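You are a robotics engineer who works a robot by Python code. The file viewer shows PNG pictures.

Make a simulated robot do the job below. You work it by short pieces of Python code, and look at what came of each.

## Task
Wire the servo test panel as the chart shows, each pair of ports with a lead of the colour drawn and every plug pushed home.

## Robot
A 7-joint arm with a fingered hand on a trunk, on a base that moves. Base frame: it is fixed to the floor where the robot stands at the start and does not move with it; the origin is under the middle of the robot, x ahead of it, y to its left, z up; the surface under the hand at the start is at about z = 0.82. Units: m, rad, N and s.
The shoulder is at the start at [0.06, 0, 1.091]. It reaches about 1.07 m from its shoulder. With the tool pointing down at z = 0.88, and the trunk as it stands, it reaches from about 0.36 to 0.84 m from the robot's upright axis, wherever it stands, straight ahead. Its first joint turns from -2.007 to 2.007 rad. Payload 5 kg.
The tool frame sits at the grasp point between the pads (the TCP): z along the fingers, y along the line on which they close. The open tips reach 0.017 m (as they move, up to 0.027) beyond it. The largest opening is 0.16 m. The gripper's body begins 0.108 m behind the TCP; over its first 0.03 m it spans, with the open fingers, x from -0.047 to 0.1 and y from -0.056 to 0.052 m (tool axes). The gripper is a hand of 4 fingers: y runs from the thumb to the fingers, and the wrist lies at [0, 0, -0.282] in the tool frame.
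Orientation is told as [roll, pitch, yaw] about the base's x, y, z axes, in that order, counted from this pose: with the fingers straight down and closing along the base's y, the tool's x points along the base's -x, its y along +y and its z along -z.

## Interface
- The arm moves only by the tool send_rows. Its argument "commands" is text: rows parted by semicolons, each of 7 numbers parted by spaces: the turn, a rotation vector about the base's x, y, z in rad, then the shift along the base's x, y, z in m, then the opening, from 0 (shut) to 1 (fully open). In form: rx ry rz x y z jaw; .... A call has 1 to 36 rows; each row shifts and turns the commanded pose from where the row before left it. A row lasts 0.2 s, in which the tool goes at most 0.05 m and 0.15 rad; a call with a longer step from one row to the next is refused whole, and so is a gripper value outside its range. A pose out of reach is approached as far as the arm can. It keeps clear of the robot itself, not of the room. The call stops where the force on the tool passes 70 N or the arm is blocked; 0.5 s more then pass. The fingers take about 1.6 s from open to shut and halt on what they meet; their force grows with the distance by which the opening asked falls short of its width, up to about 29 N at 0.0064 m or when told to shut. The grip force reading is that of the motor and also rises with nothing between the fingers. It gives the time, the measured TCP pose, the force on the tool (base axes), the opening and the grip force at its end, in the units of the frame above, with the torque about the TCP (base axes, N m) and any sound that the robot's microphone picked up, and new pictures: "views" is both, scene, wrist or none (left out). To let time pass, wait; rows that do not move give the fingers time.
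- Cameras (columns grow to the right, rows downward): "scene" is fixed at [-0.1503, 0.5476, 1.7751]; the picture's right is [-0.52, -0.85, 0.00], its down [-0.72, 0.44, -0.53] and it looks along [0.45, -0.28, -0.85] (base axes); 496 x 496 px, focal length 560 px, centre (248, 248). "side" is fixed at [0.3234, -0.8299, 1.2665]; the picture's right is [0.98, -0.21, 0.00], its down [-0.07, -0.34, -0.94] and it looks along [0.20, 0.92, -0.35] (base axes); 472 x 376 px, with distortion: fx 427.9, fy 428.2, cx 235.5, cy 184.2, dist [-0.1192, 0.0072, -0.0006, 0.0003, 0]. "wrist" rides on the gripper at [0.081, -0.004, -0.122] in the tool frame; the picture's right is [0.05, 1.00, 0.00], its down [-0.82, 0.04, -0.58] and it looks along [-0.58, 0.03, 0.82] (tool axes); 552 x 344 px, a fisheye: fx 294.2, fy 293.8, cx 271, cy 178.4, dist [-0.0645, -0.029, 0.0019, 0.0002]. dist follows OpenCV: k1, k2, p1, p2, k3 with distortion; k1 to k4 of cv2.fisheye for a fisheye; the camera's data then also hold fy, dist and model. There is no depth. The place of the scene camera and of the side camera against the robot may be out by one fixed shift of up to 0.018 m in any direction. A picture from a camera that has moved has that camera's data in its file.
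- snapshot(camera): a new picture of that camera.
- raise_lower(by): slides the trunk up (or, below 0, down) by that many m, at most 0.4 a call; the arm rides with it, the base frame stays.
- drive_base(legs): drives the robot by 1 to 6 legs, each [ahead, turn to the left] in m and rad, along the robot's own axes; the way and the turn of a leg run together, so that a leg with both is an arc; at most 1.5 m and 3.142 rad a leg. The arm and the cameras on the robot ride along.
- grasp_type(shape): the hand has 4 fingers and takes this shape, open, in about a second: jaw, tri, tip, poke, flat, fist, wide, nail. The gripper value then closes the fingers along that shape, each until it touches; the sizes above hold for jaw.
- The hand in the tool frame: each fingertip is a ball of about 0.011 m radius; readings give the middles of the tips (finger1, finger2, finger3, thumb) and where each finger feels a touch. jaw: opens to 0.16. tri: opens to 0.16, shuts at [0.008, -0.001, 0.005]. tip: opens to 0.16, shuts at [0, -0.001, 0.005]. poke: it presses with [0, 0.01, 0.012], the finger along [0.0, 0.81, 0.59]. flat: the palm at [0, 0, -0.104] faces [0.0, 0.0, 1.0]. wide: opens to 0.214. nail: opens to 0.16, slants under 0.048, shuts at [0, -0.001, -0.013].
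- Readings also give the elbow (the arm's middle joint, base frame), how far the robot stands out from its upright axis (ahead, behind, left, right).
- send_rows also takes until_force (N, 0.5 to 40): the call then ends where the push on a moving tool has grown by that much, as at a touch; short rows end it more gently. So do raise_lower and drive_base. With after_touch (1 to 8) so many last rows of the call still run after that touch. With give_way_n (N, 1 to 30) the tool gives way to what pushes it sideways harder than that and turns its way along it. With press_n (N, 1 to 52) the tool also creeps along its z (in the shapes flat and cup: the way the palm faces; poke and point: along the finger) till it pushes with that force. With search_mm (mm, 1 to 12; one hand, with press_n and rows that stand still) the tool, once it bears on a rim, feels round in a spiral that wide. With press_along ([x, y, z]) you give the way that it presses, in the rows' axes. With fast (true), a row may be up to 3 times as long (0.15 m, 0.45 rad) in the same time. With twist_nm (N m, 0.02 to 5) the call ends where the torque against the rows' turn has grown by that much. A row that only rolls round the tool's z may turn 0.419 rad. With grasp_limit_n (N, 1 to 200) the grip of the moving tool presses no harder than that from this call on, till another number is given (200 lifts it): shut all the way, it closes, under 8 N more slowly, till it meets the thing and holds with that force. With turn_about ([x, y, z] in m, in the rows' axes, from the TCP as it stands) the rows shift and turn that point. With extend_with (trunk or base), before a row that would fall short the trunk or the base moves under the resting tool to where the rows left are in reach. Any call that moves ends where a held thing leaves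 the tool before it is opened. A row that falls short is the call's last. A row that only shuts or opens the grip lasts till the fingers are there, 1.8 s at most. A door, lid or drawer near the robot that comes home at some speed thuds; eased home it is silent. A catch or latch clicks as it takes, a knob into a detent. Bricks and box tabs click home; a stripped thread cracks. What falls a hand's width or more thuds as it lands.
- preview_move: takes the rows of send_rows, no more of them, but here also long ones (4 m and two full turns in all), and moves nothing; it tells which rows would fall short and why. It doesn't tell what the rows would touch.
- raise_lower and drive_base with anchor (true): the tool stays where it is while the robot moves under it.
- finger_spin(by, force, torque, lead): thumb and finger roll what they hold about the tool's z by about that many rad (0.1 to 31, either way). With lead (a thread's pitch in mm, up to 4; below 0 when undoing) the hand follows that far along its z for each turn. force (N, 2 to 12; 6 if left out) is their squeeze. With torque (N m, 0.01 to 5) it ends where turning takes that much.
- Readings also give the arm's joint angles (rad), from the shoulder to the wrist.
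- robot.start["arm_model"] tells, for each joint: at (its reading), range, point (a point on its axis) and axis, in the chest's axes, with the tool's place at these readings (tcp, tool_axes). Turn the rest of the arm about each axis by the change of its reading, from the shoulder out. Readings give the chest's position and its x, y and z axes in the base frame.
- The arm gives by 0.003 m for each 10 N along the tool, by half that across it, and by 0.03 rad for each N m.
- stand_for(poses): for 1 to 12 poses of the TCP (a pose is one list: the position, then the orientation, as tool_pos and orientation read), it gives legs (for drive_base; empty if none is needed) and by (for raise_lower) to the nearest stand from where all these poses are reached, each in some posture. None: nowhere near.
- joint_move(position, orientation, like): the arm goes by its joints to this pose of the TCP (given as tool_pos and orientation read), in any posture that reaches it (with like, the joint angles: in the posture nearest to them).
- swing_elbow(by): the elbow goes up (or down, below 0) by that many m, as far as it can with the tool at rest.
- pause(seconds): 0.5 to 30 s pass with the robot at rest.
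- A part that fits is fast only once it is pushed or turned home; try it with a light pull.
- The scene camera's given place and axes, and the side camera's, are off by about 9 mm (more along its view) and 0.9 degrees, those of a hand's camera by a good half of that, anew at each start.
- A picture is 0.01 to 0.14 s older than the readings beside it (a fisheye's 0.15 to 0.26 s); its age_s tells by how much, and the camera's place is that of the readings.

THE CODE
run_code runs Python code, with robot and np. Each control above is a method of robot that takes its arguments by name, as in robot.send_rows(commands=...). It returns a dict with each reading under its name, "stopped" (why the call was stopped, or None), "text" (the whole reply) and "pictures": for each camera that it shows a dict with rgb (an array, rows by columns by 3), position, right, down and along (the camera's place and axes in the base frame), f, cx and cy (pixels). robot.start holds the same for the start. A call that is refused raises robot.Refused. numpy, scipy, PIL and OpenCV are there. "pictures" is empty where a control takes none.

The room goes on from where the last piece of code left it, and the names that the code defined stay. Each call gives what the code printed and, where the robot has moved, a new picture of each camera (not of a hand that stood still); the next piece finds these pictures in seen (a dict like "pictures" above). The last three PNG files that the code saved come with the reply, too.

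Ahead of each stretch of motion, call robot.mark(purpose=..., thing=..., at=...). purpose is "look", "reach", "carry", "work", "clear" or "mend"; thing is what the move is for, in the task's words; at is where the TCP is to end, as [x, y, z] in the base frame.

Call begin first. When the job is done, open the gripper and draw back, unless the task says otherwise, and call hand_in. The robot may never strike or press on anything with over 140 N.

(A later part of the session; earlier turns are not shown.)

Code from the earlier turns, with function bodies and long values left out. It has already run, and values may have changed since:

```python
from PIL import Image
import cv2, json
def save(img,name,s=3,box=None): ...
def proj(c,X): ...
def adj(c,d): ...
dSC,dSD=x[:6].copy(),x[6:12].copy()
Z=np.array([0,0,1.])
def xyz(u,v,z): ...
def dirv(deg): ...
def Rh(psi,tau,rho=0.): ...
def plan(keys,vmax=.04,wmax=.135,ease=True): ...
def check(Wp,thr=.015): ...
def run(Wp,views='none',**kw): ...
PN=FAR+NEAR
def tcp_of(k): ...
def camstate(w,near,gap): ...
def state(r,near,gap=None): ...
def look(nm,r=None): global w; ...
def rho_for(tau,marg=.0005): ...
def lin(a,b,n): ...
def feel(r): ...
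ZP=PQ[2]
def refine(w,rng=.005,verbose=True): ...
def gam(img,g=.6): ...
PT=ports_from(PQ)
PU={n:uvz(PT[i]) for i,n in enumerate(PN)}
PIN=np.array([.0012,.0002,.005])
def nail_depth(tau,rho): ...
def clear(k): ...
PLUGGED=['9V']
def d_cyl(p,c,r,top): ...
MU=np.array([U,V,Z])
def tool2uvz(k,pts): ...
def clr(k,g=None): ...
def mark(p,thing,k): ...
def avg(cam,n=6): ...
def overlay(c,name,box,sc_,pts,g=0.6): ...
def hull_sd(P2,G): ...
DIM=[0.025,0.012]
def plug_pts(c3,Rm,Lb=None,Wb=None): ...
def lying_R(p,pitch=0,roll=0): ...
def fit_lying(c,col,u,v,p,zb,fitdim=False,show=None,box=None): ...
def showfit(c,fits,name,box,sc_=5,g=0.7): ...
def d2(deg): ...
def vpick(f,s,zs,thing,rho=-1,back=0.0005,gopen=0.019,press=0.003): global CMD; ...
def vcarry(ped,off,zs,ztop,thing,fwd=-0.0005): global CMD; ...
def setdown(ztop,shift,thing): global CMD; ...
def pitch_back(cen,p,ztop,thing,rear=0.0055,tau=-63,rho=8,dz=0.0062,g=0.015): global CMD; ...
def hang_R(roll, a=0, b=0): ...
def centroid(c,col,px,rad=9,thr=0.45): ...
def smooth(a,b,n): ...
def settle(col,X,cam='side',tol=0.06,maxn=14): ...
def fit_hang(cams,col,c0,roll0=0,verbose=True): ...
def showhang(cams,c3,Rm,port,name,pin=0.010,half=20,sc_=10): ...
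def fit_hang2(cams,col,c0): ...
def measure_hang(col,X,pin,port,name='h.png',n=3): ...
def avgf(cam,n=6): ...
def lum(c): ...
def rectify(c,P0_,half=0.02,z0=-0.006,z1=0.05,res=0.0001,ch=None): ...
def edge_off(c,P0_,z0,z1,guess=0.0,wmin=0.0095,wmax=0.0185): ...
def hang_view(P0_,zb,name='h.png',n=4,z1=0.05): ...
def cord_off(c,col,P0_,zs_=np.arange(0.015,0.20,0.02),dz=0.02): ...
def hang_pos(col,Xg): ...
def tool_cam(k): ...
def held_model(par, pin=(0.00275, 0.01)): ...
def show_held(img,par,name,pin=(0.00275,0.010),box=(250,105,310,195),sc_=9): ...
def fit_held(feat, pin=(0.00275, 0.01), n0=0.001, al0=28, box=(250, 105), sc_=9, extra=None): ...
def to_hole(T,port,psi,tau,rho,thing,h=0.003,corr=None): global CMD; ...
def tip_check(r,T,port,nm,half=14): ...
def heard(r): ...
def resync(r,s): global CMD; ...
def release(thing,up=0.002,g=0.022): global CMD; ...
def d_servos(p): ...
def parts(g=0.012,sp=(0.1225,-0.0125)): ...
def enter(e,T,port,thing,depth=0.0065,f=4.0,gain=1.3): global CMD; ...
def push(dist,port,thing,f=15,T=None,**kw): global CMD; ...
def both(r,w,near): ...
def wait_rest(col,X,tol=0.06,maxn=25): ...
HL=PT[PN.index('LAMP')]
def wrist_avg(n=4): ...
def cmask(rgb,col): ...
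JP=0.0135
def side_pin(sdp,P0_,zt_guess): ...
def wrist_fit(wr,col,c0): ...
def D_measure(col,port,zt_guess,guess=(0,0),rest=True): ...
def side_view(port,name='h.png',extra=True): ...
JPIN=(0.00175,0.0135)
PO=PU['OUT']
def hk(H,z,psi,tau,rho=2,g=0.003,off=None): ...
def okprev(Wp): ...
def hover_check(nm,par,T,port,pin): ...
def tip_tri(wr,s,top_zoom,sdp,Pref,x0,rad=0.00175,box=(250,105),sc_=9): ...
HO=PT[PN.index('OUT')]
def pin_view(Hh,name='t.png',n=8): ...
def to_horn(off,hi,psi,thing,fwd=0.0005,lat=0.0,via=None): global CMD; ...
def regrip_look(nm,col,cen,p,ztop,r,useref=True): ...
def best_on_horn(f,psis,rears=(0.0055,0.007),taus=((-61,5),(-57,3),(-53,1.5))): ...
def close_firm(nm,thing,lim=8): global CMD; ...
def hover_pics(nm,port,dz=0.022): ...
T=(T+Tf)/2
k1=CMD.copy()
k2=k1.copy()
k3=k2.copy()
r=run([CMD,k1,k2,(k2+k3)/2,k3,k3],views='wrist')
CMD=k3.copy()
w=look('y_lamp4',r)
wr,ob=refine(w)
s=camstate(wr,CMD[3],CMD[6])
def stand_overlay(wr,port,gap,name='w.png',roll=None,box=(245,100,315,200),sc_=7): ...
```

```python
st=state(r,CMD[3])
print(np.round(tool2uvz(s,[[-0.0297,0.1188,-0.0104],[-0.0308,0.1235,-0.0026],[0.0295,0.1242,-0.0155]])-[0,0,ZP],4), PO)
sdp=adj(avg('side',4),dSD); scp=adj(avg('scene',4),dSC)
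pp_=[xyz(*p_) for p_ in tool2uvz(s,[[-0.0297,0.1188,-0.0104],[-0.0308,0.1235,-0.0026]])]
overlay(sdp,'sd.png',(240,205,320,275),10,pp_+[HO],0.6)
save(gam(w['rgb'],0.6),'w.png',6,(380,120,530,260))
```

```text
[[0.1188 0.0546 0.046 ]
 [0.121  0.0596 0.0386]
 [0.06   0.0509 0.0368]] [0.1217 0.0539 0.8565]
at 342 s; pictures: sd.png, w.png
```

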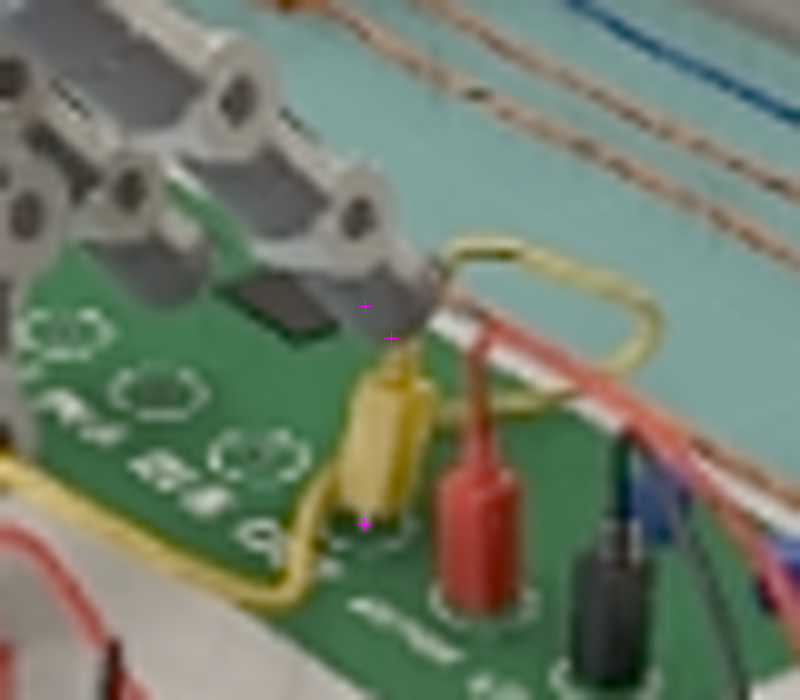

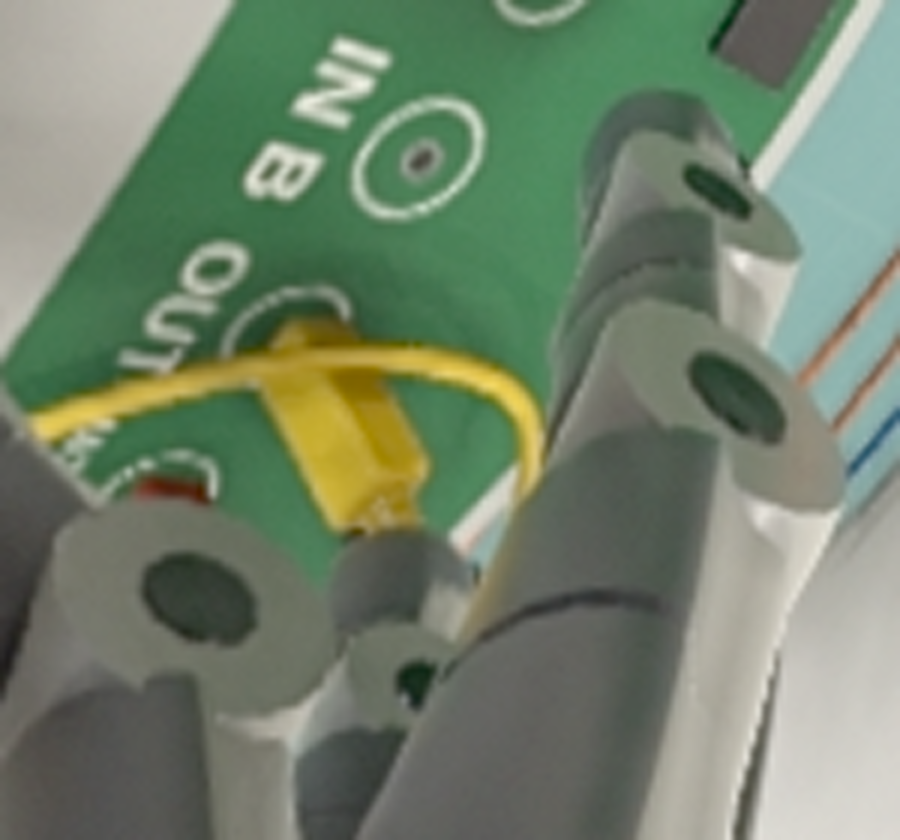

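```python
k1=CMD.copy(); k1[3]=-156; k1[5]=2.0; k1[1]-=0.003
k2=k1.copy(); k2[3]=-152; k2[1]+=0.003
mark('mend','yellow lead, spare finger off the OUT plug',k2)
r=run(list(lin(CMD,k1,4))+[k2,k2,k2],views='wrist'); CMD=k2.copy(); feel(r); print(heard(r))
w=look('y_lamp5',r); wr,ob=refine(w); s=camstate(wr,CMD[3],CMD[6]); print(s,state(r,CMD[3]))
stand_overlay(wr,'LAMP',0.007,roll=-170)
sdp=adj(avg('side',4),dSD); overlay(sdp,'sd.png',(205,215,320,300),8,[HO,HL],0.6)
```

```text
t=343.5 uvz=[ 0.1101 -0.061   0.8881] F(uvz)=[-0.4 -0.2  0.7] gap=0.0144 gf=0.0 q=[-0.62  0.1   0.02  2.48 -0.58  0.49 -0.35] stop=None
['moment: [0.01, 0.03, -0.01]', 'fingertips: [[0.0295, 0.1242, -0.0155], [0.0002, 0.014, 0.0048], [-0.0302, 0.125, -0.0149], [0.0, -0.021, 0.004]]', 'touch: [-, [0.0022, 0.0037, 0.0041], -, -]', "joints allow a turn about the tool's z of: [3.491, -2.618]"]
[]
rings ['CH5', 'CH6', 'CH7', 'INA', 'INB', 'LOGIC', 'SWITCH', 'ENCODER', 'LAMP'] d [-0.1 -1.6  1.   2.   1.1 -0.2] rms 0.05
[   0.1101   -0.0604    0.8828 -152.6595   13.9211    1.8497    0.016 ] [   0.11     -0.0606    0.883  -152.5795   14.0439    1.7231    0.0144]
at 343 s; pictures: scene, wrist, side, w.png, sd.png
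```

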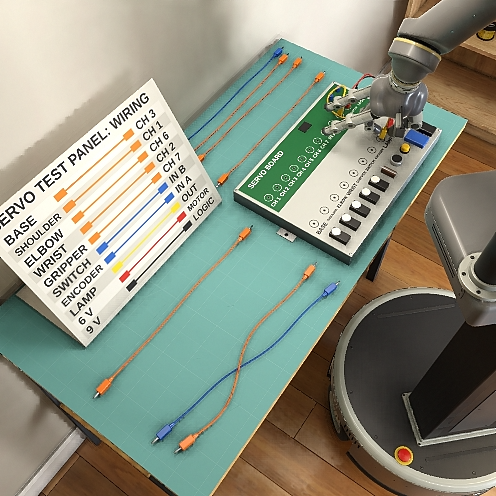

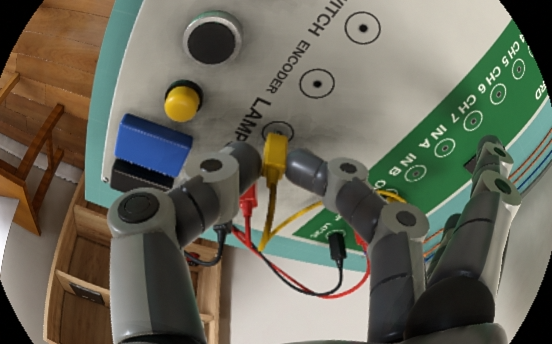

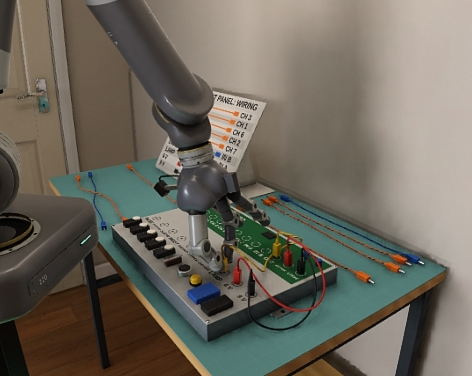

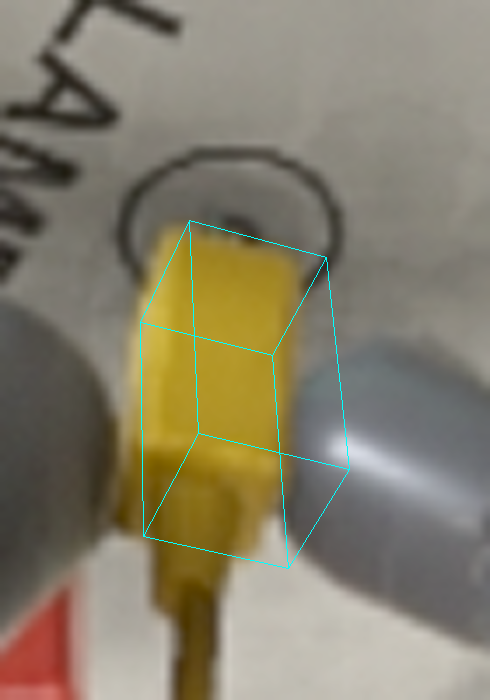

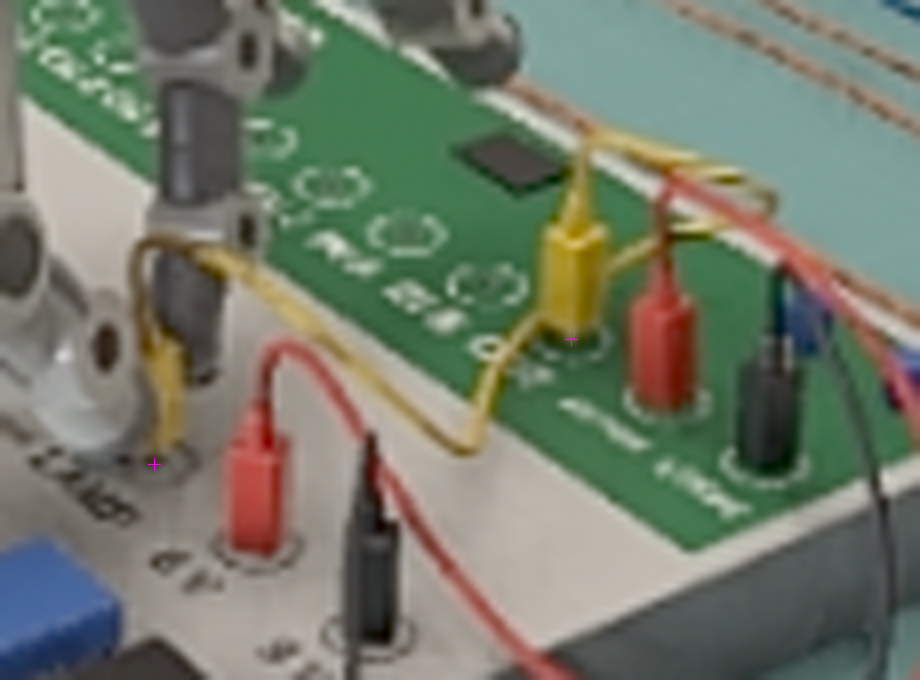

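```python
k1=CMD.copy(); k1[:2]+=0.001*d2(28); k2=k1.copy(); k2[6]=0.002
mark('work','yellow lead, second plug into LAMP',k2)
r=run([CMD,k1,k2,k2,k2],grasp_limit_n=16); CMD=k2.copy(); feel(r)
r,w,wr,s=push(0.0145,'LAMP','yellow lead, second plug into LAMP',16)
stand_overlay(wr,'LAMP',0.001,name='w2.png')
```

```text
t=345.9 uvz=[ 0.1097 -0.06    0.8892] F(uvz)=[-0.4 -0.   0.1] gap=0.0086 gf=16.4 q=[-0.62  0.1   0.02  2.48 -0.58  0.49 -0.35] stop=None
['moment: [0.0, -0.05, 0.01]', 'fingertips: [[0.0297, 0.0955, 0.0046], [0.0, 0.0133, 0.0054], [-0.0298, 0.1002, 0.0023], [0.0004, -0.0162, 0.004]]', 'touch: [-, [0.0003, 0.0063, 0.0051], -, [-0.0007, -0.0074, 0.0038]]', "joints allow a turn about the tool's z of: [3.491, -2.618]"]
t=348.4 uvz=[ 0.1106 -0.0605  0.8794] F(uvz)=[-0.3  0.5 12.4] gap=0.0092 gf=15.9 q=[-0.63  0.13  0.01  2.49 -0.61  0.46 -0.3 ] stop=None
['moment: [-0.02, -0.02, -0.03]', 'fingertips: [[0.0297, 0.0955, 0.0046], [0.0, 0.0133, 0.0054], [-0.0298, 0.1002, 0.0023], [0.0, -0.016, 0.0024]]', 'touch: [-, [0.001, 0.0056, 0.005], -, [-0.0005, -0.0061, 0.0037]]', "joints allow a turn about the tool's z of: [4.712, -2.793]"]
rings ['CH5', 'CH6', 'CH7', 'INB', 'SWITCH', 'ENCODER', 'LAMP'] d [-0.8 -0.4  1.7  1.4  0.2 -0.8] rms 0.14
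['heard: snap'] pinch h mm 18.5 cmd-act -7.4 tip depth None
at 348 s; pictures: scene, wrist, side, w.png, w2.png
```

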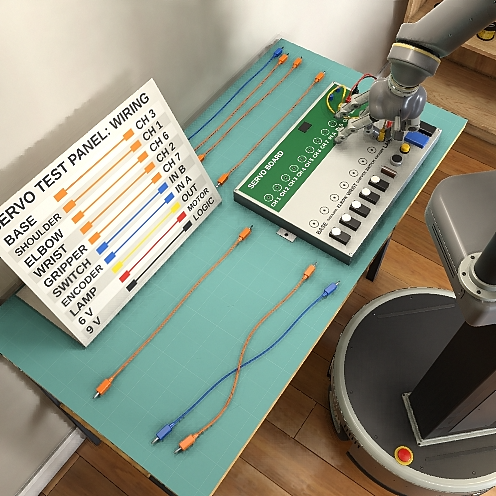

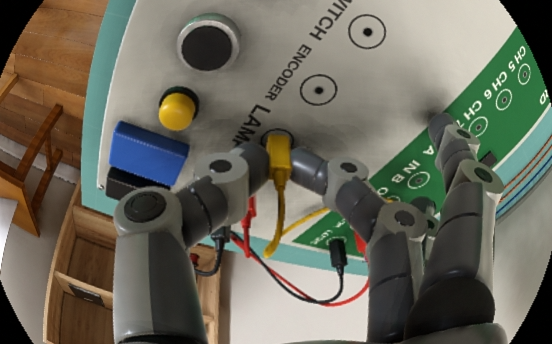

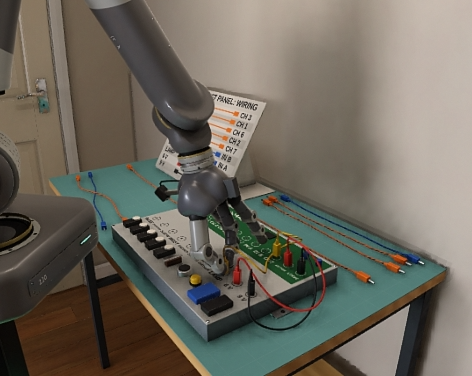

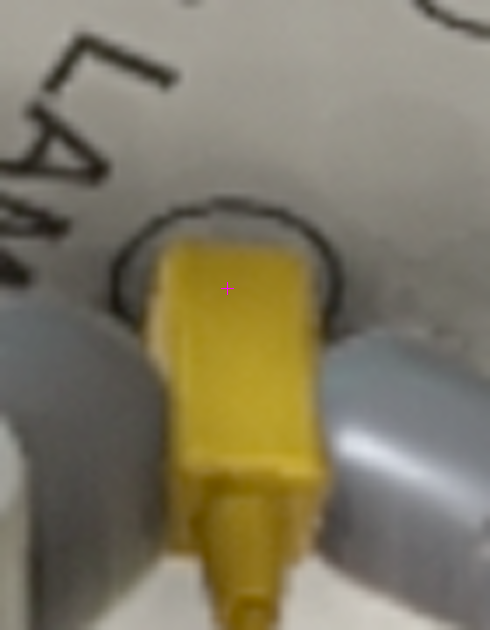

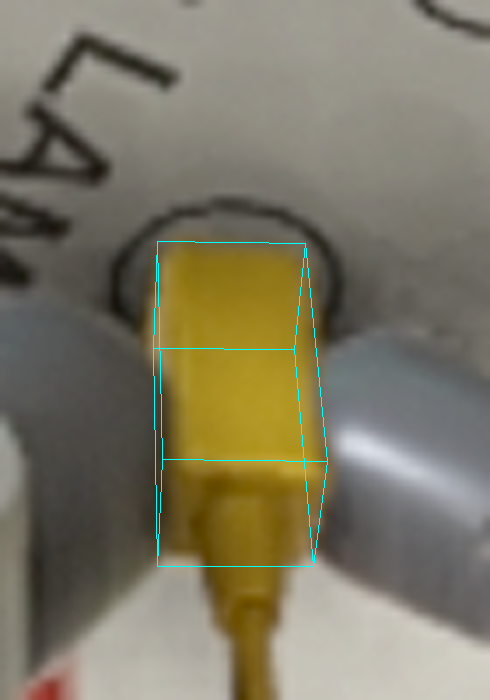

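```python
kc=release('yellow lead, second plug',up=0.007)
PLUGGED.append('LAMP')
kd=np.array([0.07,-0.06,ZP+0.085,-165,14,1,0.022])
Wp=list(plan([CMD,kc,kd],vmax=0.03,wmax=0.14)); 
mark('clear','yellow lead, second plug',kd)
r=run(Wp+[kd,kd],views='wrist'); CMD=kd.copy()
w=look('chk1',r); wr,ob=refine(w)
def heights(ports,c,name='h.png',res=0.00016):
    ims=[]
    for n_ in ports:
        Y,xs,zs,_=rectify(c,PT[PN.index(n_)],half=0.0125,z0=-0.008,z1=0.042,res=res)
        im=gam(np.clip(Y,0,255).astype(np.uint8),0.65).copy()
        for zz in (0,0.025): im[np.argmin(abs(zs-zz)),::5]=(0,255,255)
        cv2.putText(im,n_,(2,12),cv2.FONT_HERSHEY_SIMPLEX,0.45,(255,0,255),1); ims.append(im)
    return np.hstack(ims)
sdp=adj(avgf('side',6),dSD)
pl=['LAMP','6V','9V','OUT','MOTOR','LOGIC']
Image.fromarray(np.vstack([heights(pl,sdp),heights(pl,wr)])).save('h.png')
```

```text
t=350.6 uvz=[ 0.11   -0.0605  0.8802] F(uvz)=[ 0.2  0.2 -0.4] gap=0.0217 gf=0.0 q=[-0.62  0.12  0.02  2.49 -0.6   0.47 -0.32] stop=None
t=352.5 uvz=[ 0.0714 -0.0605  0.9473] F(uvz)=[-0.3  0.6 -0.1] gap=0.0218 gf=0.1 q=[-0.68 -0.01  0.11  2.4  -0.58  0.83 -0.21] stop=None
rings ['CH5', 'CH6', 'CH7', 'INA', 'INB', 'SWITCH', 'ENCODER', 'LAMP'] d [0.2 0.7 1.  1.5 0.5 0.3] rms 0.10
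at 353 s; pictures: scene, wrist, side, h.png
```

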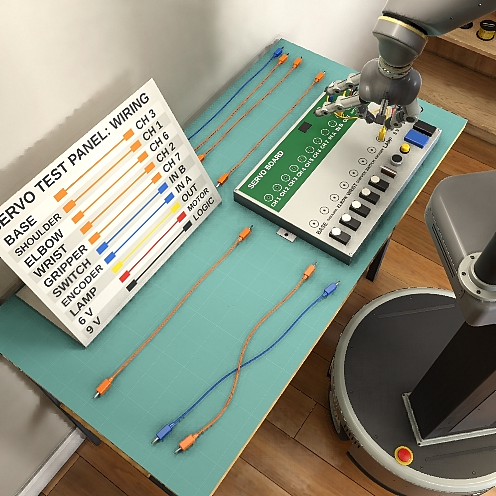

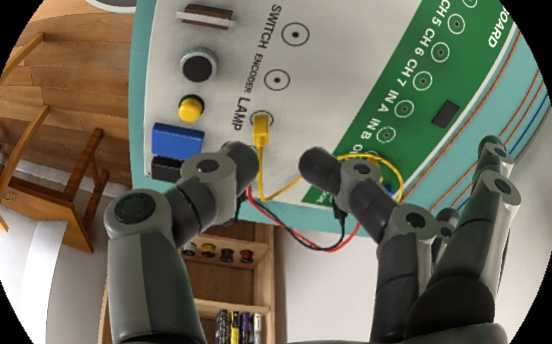

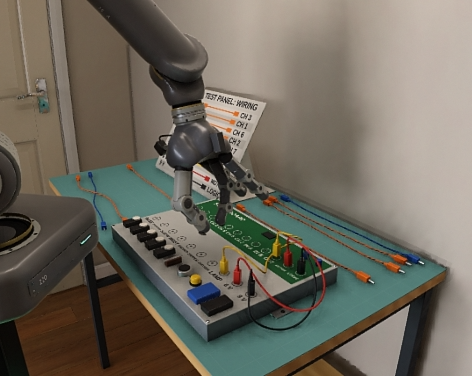

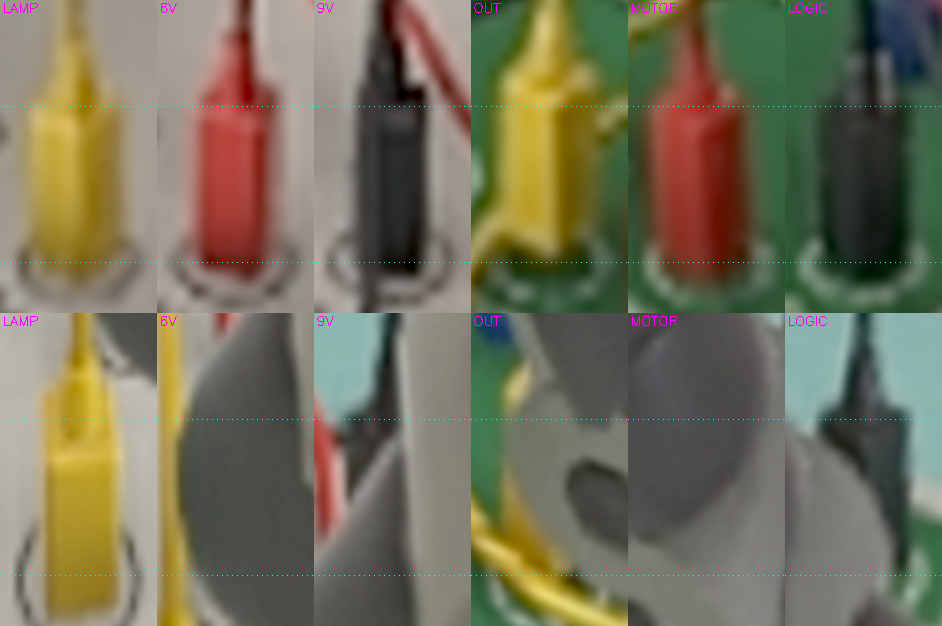

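```python
import inspect, time
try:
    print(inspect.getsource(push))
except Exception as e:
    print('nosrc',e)
import dis
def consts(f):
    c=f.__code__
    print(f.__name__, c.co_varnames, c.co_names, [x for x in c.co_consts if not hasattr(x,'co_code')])
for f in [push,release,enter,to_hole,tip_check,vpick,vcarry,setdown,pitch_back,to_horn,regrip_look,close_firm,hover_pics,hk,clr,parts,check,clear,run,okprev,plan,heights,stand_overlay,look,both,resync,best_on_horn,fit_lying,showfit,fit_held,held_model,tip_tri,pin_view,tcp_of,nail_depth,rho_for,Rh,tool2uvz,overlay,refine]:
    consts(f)
sdp=adj(avgf('side',6),dSD)
heights(['OUT','MOTOR','LOGIC'],sdp)
```

```text
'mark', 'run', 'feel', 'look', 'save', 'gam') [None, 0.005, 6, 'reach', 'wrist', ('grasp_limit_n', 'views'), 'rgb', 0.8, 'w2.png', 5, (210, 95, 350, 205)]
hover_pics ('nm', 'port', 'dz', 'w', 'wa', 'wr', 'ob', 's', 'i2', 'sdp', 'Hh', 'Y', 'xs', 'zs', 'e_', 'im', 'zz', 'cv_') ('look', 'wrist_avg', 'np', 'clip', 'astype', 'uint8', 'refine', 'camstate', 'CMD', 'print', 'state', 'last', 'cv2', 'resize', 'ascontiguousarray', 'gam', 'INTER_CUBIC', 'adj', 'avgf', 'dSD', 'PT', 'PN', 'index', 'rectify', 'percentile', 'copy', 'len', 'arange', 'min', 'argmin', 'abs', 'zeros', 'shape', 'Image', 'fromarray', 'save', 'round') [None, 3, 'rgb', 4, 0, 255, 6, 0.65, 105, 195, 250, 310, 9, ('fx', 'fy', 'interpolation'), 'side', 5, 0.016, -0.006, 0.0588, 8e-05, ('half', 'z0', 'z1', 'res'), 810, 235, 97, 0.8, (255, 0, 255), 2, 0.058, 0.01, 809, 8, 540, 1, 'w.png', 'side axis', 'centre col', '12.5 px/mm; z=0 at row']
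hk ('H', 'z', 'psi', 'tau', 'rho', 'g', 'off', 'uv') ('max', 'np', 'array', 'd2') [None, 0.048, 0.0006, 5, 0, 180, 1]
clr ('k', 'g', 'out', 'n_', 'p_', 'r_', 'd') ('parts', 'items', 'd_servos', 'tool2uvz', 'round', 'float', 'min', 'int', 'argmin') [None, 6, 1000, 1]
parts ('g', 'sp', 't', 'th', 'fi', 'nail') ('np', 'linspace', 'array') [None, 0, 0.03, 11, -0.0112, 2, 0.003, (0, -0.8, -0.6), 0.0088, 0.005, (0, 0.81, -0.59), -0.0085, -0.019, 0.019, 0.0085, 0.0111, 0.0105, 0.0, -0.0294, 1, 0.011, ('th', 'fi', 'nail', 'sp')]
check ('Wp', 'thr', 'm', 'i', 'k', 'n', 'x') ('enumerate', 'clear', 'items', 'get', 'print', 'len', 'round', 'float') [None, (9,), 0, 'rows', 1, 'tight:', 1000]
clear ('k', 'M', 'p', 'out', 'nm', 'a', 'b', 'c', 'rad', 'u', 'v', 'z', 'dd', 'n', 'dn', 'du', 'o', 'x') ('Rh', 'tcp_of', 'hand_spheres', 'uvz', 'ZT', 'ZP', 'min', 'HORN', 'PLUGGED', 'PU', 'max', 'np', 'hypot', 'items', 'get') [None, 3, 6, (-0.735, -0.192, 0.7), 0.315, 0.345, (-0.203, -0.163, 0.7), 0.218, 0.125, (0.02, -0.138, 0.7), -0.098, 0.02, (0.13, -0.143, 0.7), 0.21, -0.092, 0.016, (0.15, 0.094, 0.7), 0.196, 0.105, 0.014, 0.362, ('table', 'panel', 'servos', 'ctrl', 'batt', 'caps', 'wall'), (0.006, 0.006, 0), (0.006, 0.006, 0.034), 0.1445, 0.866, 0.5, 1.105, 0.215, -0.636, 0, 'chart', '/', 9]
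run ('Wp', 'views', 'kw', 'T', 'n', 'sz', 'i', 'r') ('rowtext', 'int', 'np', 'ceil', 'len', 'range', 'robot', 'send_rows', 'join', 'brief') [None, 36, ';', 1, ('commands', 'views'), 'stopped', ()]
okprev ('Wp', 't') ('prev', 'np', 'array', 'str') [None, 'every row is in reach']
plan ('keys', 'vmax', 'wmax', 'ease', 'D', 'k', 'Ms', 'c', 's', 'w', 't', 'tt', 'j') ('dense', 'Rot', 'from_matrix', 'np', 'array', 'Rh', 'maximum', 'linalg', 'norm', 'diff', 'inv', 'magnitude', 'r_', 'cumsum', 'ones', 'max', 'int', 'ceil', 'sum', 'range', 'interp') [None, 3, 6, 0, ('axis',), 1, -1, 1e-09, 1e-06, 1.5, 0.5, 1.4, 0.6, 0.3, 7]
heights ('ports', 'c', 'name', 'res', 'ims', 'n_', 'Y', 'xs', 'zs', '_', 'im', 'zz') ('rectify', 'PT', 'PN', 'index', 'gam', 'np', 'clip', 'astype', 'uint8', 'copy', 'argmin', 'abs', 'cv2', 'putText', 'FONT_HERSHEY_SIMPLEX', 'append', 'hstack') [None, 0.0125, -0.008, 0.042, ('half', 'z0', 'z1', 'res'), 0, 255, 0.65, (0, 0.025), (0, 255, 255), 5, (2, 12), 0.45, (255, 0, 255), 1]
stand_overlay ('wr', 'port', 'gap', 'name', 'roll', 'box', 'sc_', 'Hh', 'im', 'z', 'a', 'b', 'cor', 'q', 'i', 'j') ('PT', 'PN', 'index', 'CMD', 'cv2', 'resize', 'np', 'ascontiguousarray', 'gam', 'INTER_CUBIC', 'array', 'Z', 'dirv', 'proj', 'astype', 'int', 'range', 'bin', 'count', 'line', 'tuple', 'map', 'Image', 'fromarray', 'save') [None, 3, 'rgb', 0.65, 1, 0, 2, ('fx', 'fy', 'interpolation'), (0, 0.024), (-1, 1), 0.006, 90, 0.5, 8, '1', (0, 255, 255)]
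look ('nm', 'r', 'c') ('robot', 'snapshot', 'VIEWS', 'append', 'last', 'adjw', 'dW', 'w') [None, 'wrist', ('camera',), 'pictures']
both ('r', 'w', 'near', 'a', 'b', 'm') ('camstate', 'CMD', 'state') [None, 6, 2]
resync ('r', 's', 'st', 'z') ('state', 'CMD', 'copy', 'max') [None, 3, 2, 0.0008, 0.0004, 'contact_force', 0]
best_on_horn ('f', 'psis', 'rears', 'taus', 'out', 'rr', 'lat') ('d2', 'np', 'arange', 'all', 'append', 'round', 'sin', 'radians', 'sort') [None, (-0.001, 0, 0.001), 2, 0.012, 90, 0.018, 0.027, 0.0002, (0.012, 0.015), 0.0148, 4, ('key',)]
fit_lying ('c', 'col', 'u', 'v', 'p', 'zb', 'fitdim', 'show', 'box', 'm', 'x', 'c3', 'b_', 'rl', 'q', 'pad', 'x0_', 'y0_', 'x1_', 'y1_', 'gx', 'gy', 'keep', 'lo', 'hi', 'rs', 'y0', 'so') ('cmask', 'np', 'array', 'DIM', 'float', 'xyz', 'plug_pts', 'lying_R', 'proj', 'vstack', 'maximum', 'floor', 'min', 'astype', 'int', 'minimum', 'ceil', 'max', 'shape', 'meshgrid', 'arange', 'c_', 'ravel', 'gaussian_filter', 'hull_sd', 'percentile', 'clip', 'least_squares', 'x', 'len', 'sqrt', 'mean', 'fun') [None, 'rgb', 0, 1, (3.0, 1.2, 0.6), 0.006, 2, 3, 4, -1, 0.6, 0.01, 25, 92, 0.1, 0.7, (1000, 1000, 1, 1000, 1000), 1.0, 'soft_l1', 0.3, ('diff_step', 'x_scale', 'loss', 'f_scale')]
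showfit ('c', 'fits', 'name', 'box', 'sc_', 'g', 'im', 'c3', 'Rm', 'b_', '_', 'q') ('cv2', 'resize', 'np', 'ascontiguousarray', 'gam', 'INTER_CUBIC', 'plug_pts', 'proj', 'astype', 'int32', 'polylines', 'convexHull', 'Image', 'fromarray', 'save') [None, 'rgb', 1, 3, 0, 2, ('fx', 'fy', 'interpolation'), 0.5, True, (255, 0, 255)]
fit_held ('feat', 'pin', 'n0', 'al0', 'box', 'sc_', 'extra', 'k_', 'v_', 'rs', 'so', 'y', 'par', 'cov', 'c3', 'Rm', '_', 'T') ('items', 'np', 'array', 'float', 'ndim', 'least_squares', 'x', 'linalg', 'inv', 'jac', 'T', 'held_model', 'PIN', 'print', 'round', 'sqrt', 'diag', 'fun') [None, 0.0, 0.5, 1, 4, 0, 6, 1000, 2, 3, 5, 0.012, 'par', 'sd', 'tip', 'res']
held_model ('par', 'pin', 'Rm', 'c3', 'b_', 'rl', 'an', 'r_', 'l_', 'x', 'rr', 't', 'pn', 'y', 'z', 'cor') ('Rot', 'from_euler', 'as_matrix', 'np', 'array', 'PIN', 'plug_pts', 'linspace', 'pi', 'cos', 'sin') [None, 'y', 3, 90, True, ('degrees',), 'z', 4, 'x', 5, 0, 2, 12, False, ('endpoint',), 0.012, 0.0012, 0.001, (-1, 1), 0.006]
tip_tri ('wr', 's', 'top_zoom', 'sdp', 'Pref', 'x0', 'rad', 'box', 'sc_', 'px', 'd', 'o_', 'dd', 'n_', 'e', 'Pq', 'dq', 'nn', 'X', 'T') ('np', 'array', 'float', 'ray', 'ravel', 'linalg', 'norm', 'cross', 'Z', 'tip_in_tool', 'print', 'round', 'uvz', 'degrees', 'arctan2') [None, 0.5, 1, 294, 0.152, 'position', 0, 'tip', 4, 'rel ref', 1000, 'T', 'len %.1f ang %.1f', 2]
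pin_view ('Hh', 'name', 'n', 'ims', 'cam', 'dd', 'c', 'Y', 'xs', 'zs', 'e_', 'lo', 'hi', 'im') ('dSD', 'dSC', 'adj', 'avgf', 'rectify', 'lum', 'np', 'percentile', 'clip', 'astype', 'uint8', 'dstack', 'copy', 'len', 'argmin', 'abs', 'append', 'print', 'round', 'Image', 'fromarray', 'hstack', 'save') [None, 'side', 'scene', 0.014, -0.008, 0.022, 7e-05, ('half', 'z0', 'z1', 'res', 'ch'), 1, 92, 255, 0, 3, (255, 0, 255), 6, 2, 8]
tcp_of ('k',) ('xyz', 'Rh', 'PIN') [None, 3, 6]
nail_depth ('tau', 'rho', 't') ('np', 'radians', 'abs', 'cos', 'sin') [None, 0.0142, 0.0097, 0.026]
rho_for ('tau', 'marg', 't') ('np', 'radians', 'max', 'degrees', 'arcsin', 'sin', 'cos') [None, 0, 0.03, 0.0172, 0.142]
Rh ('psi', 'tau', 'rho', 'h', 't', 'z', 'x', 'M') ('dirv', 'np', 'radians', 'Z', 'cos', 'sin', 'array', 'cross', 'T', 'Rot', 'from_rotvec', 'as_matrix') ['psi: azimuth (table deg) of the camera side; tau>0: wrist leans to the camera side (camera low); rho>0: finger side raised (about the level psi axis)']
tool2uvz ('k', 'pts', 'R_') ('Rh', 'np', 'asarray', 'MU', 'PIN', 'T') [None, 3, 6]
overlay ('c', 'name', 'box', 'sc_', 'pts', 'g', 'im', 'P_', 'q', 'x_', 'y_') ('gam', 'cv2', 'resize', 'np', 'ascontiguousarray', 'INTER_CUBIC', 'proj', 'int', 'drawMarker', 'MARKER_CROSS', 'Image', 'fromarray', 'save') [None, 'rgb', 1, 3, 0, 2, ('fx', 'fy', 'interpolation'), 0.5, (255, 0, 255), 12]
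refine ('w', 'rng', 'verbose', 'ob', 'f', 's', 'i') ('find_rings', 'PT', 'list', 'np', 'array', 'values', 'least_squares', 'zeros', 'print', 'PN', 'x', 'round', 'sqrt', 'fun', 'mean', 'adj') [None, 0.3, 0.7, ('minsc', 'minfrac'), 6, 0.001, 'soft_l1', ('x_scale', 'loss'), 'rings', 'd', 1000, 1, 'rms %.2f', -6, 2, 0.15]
at 353 s; pictures: none, as the robot has not moved
```

```python
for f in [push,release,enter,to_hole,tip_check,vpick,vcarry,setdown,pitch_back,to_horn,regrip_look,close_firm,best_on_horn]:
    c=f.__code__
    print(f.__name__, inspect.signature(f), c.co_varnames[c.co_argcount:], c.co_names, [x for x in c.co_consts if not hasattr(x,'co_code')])
print(PIN, MU, DIM, JPIN, JP)
im=heights(['OUT','MOTOR','LOGIC','LAMP'],sdp)
```

```text
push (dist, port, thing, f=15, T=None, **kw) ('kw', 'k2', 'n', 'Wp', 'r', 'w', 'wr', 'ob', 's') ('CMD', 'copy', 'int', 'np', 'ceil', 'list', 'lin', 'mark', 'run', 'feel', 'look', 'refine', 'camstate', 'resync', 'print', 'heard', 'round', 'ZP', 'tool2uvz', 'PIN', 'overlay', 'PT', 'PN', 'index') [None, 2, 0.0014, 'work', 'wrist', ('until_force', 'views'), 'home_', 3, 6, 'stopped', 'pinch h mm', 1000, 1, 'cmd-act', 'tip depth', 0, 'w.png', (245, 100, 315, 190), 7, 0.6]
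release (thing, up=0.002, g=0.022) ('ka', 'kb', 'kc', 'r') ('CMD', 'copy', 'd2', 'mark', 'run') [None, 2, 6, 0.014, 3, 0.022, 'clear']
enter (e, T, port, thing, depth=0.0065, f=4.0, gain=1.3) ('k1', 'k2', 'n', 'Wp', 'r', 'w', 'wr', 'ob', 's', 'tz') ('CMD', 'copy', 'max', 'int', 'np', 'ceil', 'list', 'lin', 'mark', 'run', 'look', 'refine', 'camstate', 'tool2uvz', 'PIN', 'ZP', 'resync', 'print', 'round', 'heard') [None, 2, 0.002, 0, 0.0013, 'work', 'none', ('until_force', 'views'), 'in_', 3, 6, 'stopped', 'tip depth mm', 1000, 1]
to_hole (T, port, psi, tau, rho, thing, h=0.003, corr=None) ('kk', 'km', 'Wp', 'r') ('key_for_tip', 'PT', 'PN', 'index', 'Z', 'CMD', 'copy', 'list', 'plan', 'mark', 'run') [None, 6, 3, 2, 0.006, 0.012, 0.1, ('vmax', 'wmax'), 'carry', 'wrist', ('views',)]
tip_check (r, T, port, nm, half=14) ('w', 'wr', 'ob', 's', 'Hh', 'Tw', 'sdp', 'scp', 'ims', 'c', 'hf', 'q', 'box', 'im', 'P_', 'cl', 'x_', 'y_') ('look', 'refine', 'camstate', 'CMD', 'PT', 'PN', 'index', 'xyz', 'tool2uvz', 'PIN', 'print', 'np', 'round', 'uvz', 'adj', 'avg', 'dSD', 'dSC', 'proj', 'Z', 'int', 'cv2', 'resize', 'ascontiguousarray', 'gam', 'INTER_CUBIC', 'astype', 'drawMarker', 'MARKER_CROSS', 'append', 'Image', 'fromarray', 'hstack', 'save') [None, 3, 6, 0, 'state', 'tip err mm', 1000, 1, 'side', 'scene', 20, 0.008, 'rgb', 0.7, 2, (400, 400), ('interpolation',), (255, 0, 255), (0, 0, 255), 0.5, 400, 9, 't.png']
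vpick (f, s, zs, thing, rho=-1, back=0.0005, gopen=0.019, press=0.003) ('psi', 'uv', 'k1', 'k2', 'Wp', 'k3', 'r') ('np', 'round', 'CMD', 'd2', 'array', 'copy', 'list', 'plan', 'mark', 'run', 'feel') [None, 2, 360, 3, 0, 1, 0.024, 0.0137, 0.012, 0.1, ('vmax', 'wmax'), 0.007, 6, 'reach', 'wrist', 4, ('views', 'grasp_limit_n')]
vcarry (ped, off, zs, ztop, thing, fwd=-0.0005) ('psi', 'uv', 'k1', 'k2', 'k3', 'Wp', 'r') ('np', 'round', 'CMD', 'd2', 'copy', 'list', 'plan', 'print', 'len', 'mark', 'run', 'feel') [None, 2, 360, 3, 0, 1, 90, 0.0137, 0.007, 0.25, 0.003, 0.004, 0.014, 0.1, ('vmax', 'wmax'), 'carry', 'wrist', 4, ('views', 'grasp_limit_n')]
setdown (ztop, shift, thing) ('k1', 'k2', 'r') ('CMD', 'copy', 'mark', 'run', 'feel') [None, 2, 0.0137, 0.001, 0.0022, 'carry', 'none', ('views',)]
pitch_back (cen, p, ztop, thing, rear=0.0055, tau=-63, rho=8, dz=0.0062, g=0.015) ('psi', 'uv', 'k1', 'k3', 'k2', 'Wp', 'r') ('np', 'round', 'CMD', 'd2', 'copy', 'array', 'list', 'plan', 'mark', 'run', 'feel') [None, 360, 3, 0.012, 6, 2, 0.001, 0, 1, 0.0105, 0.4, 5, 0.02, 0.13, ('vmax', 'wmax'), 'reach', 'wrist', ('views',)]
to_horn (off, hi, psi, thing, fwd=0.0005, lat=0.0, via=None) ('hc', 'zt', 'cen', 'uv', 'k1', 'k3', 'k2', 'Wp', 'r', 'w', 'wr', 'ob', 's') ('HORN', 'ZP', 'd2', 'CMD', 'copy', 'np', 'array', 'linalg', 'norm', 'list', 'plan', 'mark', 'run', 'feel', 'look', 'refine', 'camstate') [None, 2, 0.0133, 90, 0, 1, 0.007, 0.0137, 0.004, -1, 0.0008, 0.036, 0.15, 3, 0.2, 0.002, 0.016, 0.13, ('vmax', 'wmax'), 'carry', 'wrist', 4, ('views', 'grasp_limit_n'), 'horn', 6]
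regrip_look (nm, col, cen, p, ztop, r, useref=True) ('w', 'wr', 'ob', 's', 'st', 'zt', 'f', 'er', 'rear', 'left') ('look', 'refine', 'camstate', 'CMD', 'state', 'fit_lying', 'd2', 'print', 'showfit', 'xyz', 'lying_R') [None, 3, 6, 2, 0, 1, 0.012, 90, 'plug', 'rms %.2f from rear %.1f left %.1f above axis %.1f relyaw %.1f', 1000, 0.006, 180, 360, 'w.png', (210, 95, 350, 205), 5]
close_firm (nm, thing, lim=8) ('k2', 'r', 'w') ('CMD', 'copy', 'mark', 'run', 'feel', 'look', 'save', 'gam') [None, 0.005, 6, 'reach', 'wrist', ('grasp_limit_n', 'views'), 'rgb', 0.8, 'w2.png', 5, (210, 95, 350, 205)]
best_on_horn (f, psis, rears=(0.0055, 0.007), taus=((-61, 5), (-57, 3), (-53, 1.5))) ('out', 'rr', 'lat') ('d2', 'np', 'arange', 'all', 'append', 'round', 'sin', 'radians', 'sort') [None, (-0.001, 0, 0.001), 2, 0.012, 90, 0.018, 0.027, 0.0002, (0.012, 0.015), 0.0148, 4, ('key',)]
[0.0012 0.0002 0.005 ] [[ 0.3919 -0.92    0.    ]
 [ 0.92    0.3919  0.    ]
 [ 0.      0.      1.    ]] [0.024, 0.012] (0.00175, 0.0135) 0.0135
at 353 s; pictures: none, as the robot has not moved
```

```python
Image.fromarray(im).save('h.png')
scp=adj(avgf('scene',4),dSC)
save(gam(np.clip(scp['rgb'],0,255).astype(np.uint8),0.8),'s.png',2)
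w=look('x')
save(gam(w['rgb'],0.8),'w.png',2)
print(PU['OUT'],PU['INB'],PU['LAMP'],PU['SWITCH'])
```

```text
[0.1217 0.0539 0.8565] [0.0889 0.0539 0.8565] [ 0.1103 -0.0597  0.8565] [ 0.0282 -0.0598  0.8565]
at 353 s; pictures: h.png, s.png, w.png
```

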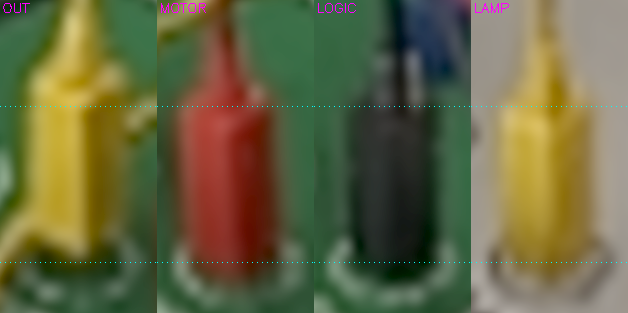

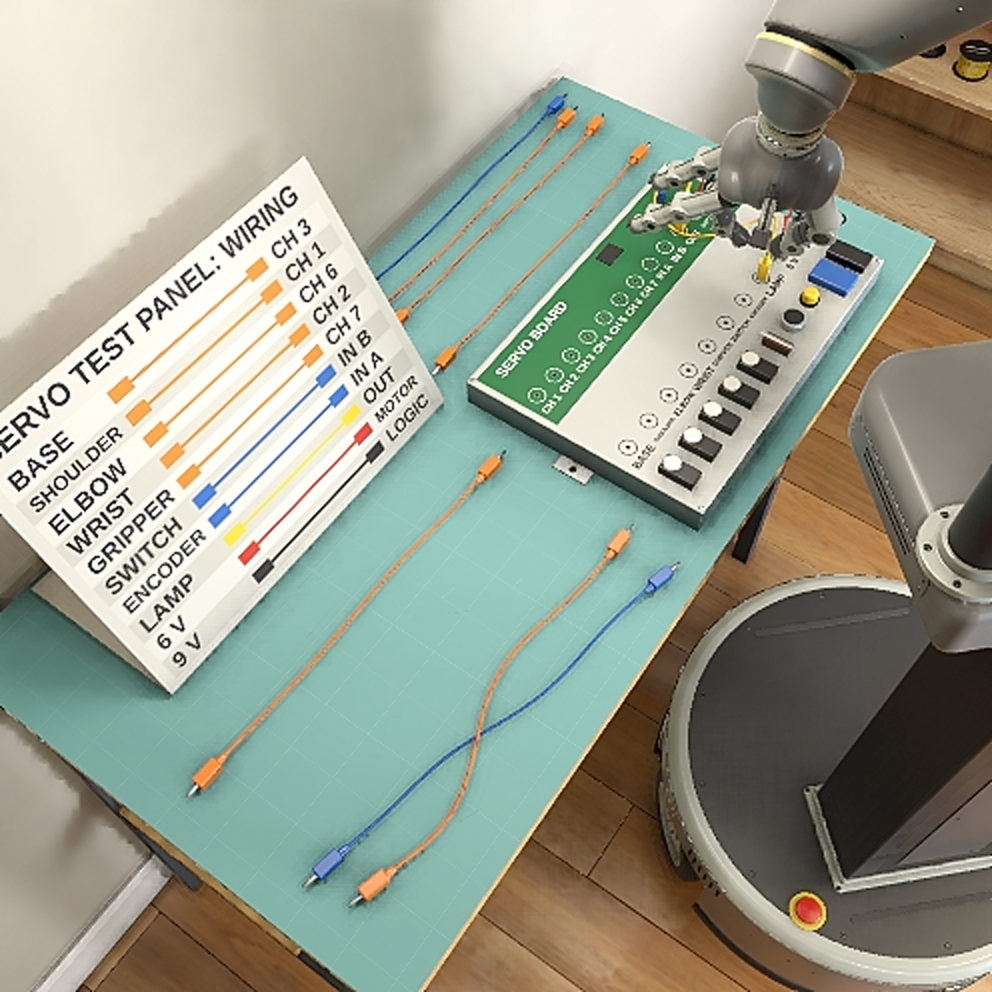

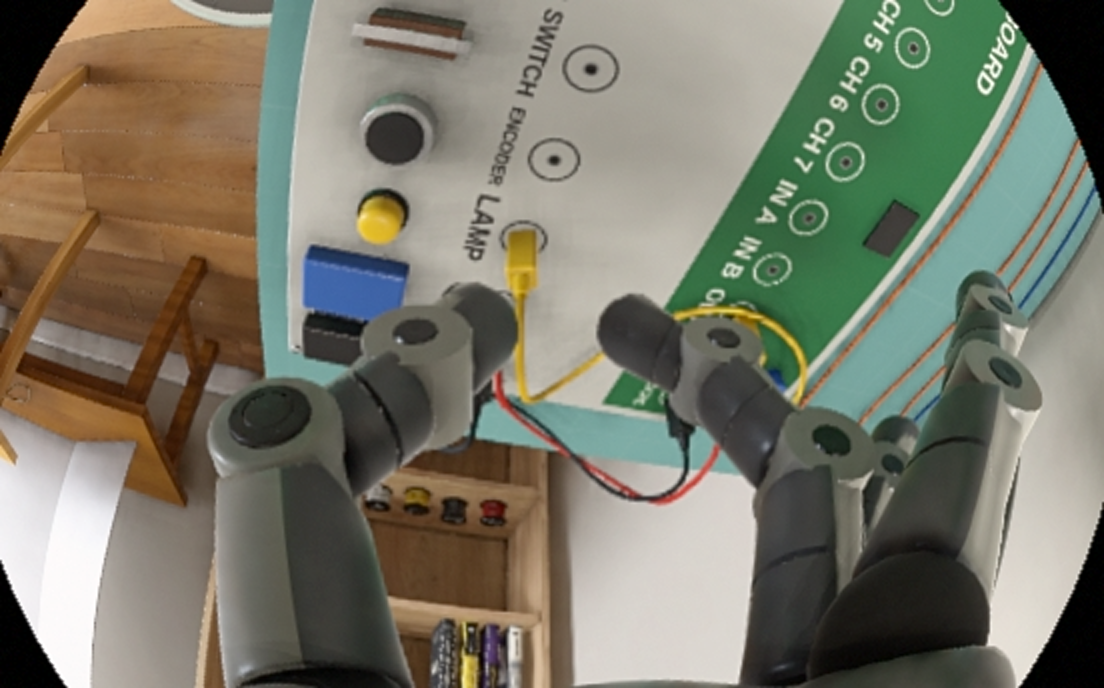

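```python
q=proj(sdp,PT[PN.index('OUT')]+Z*0.02).ravel()
print(q)
box=(int(q[0])-55,int(q[1])-55,int(q[0])+55,int(q[1])+55)
save(gam(np.clip(sdp['rgb'],0,255).astype(np.uint8),0.7),'t.png',8,box)
wa=wrist_avg(4)
save(gam(np.clip(wa['rgb'],0,255).astype(np.uint8),0.7),'w.png',5,(230,100,430,260))
```

```text
[276.2729 247.8957]
at 353 s; pictures: t.png, w.png
```

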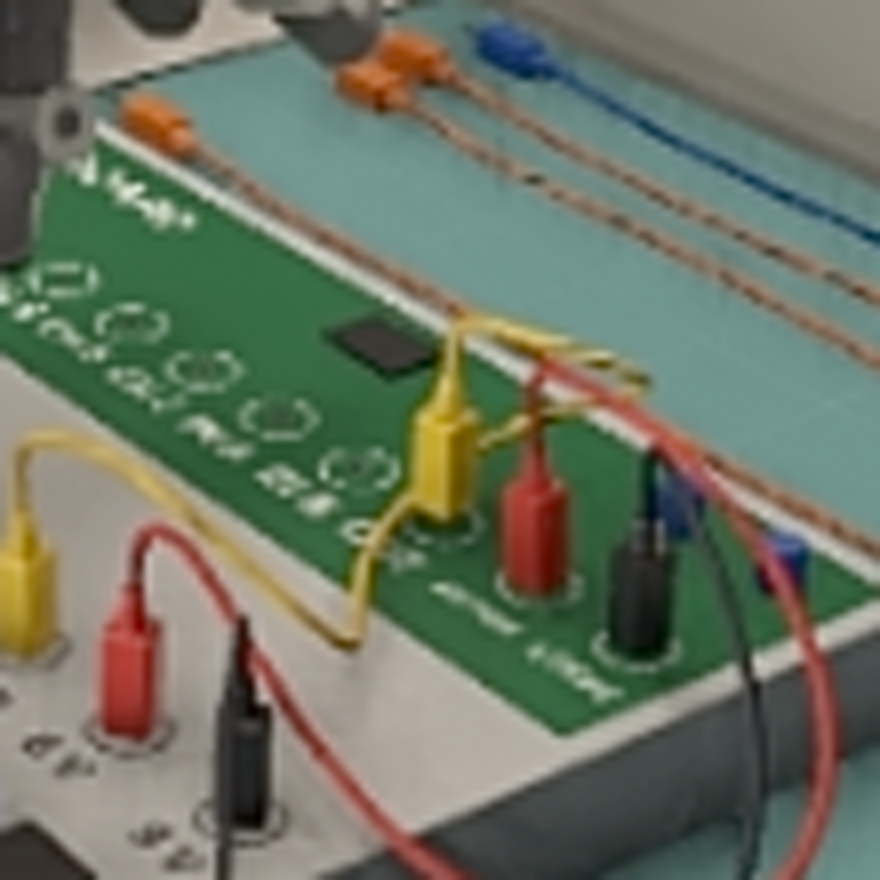

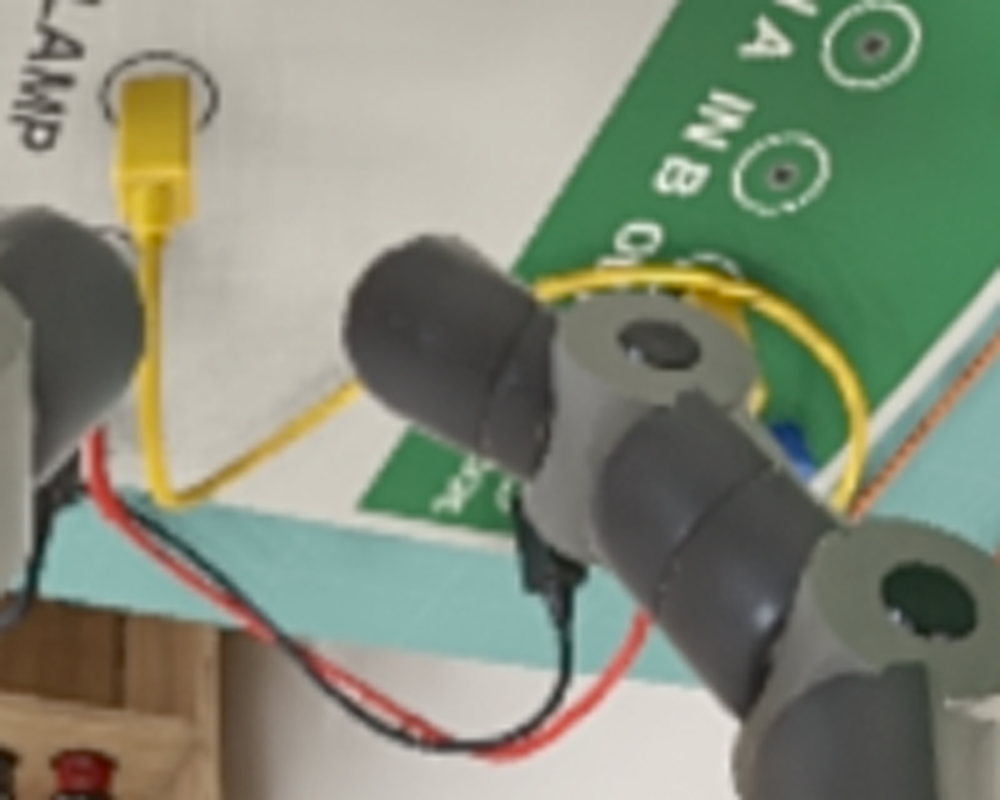

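```python
pu=PU['OUT']
k1=np.array([0.082,0.02,ZP+0.075,-171,18,2,0.022])
k2=np.array([pu[0]-0.014,pu[1],ZP+0.042,-175,20,2,0.022])
Wp=plan([CMD.copy(),k1,k2],vmax=0.025,wmax=0.12)
check(Wp); print(okprev(Wp))
mark('mend','yellow plug in OUT',k2)
r=run(Wp,views='wrist'); feel(r)
w=look('x',r); wr,ob=refine(w)
s=camstate(wr,CMD[3],CMD[6]); print(s,state(r,CMD[3]),CMD)
stand_overlay(wr,'OUT',0.0055,box=(210,80,350,215),sc_=6)
```

```text
rows 8 tight: {'fing/OUT': (8, 8), 'thumb/OUT': (8, 8)}
every row is in reach
True
t=354.6 uvz=[0.107  0.0539 0.9043] F(uvz)=[ 0.6 -0.2  0.4] gap=0.0218 gf=0.1 q=[-0.72  0.35  0.06  2.09 -0.79  0.84  0.13] stop=None
['moment: [-0.01, -0.02, -0.01]', 'fingertips: [[0.0298, 0.1252, -0.0151], [0.0, 0.0206, 0.0062], [-0.0305, 0.1245, -0.0147], [0.0002, -0.0231, 0.004]]', "joints allow a turn about the tool's z of: [4.887, -3.316]"]
rings ['INA', 'INB', 'OUT', 'ENCODER', 'LAMP', '6V', '9V'] d [-0.5  0.2  0.4  0.4  3.8  4.3] rms 0.09
[   0.1089    0.0545    0.9003 -175.3003   19.9531    1.7583    0.022 ] [   0.1075    0.0543    0.8992 -175.4543   19.9508    1.939     0.0218] [   0.07     -0.06      0.9415 -165.       14.        1.        0.022 ]
at 355 s; pictures: scene, wrist, side, w.png
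```

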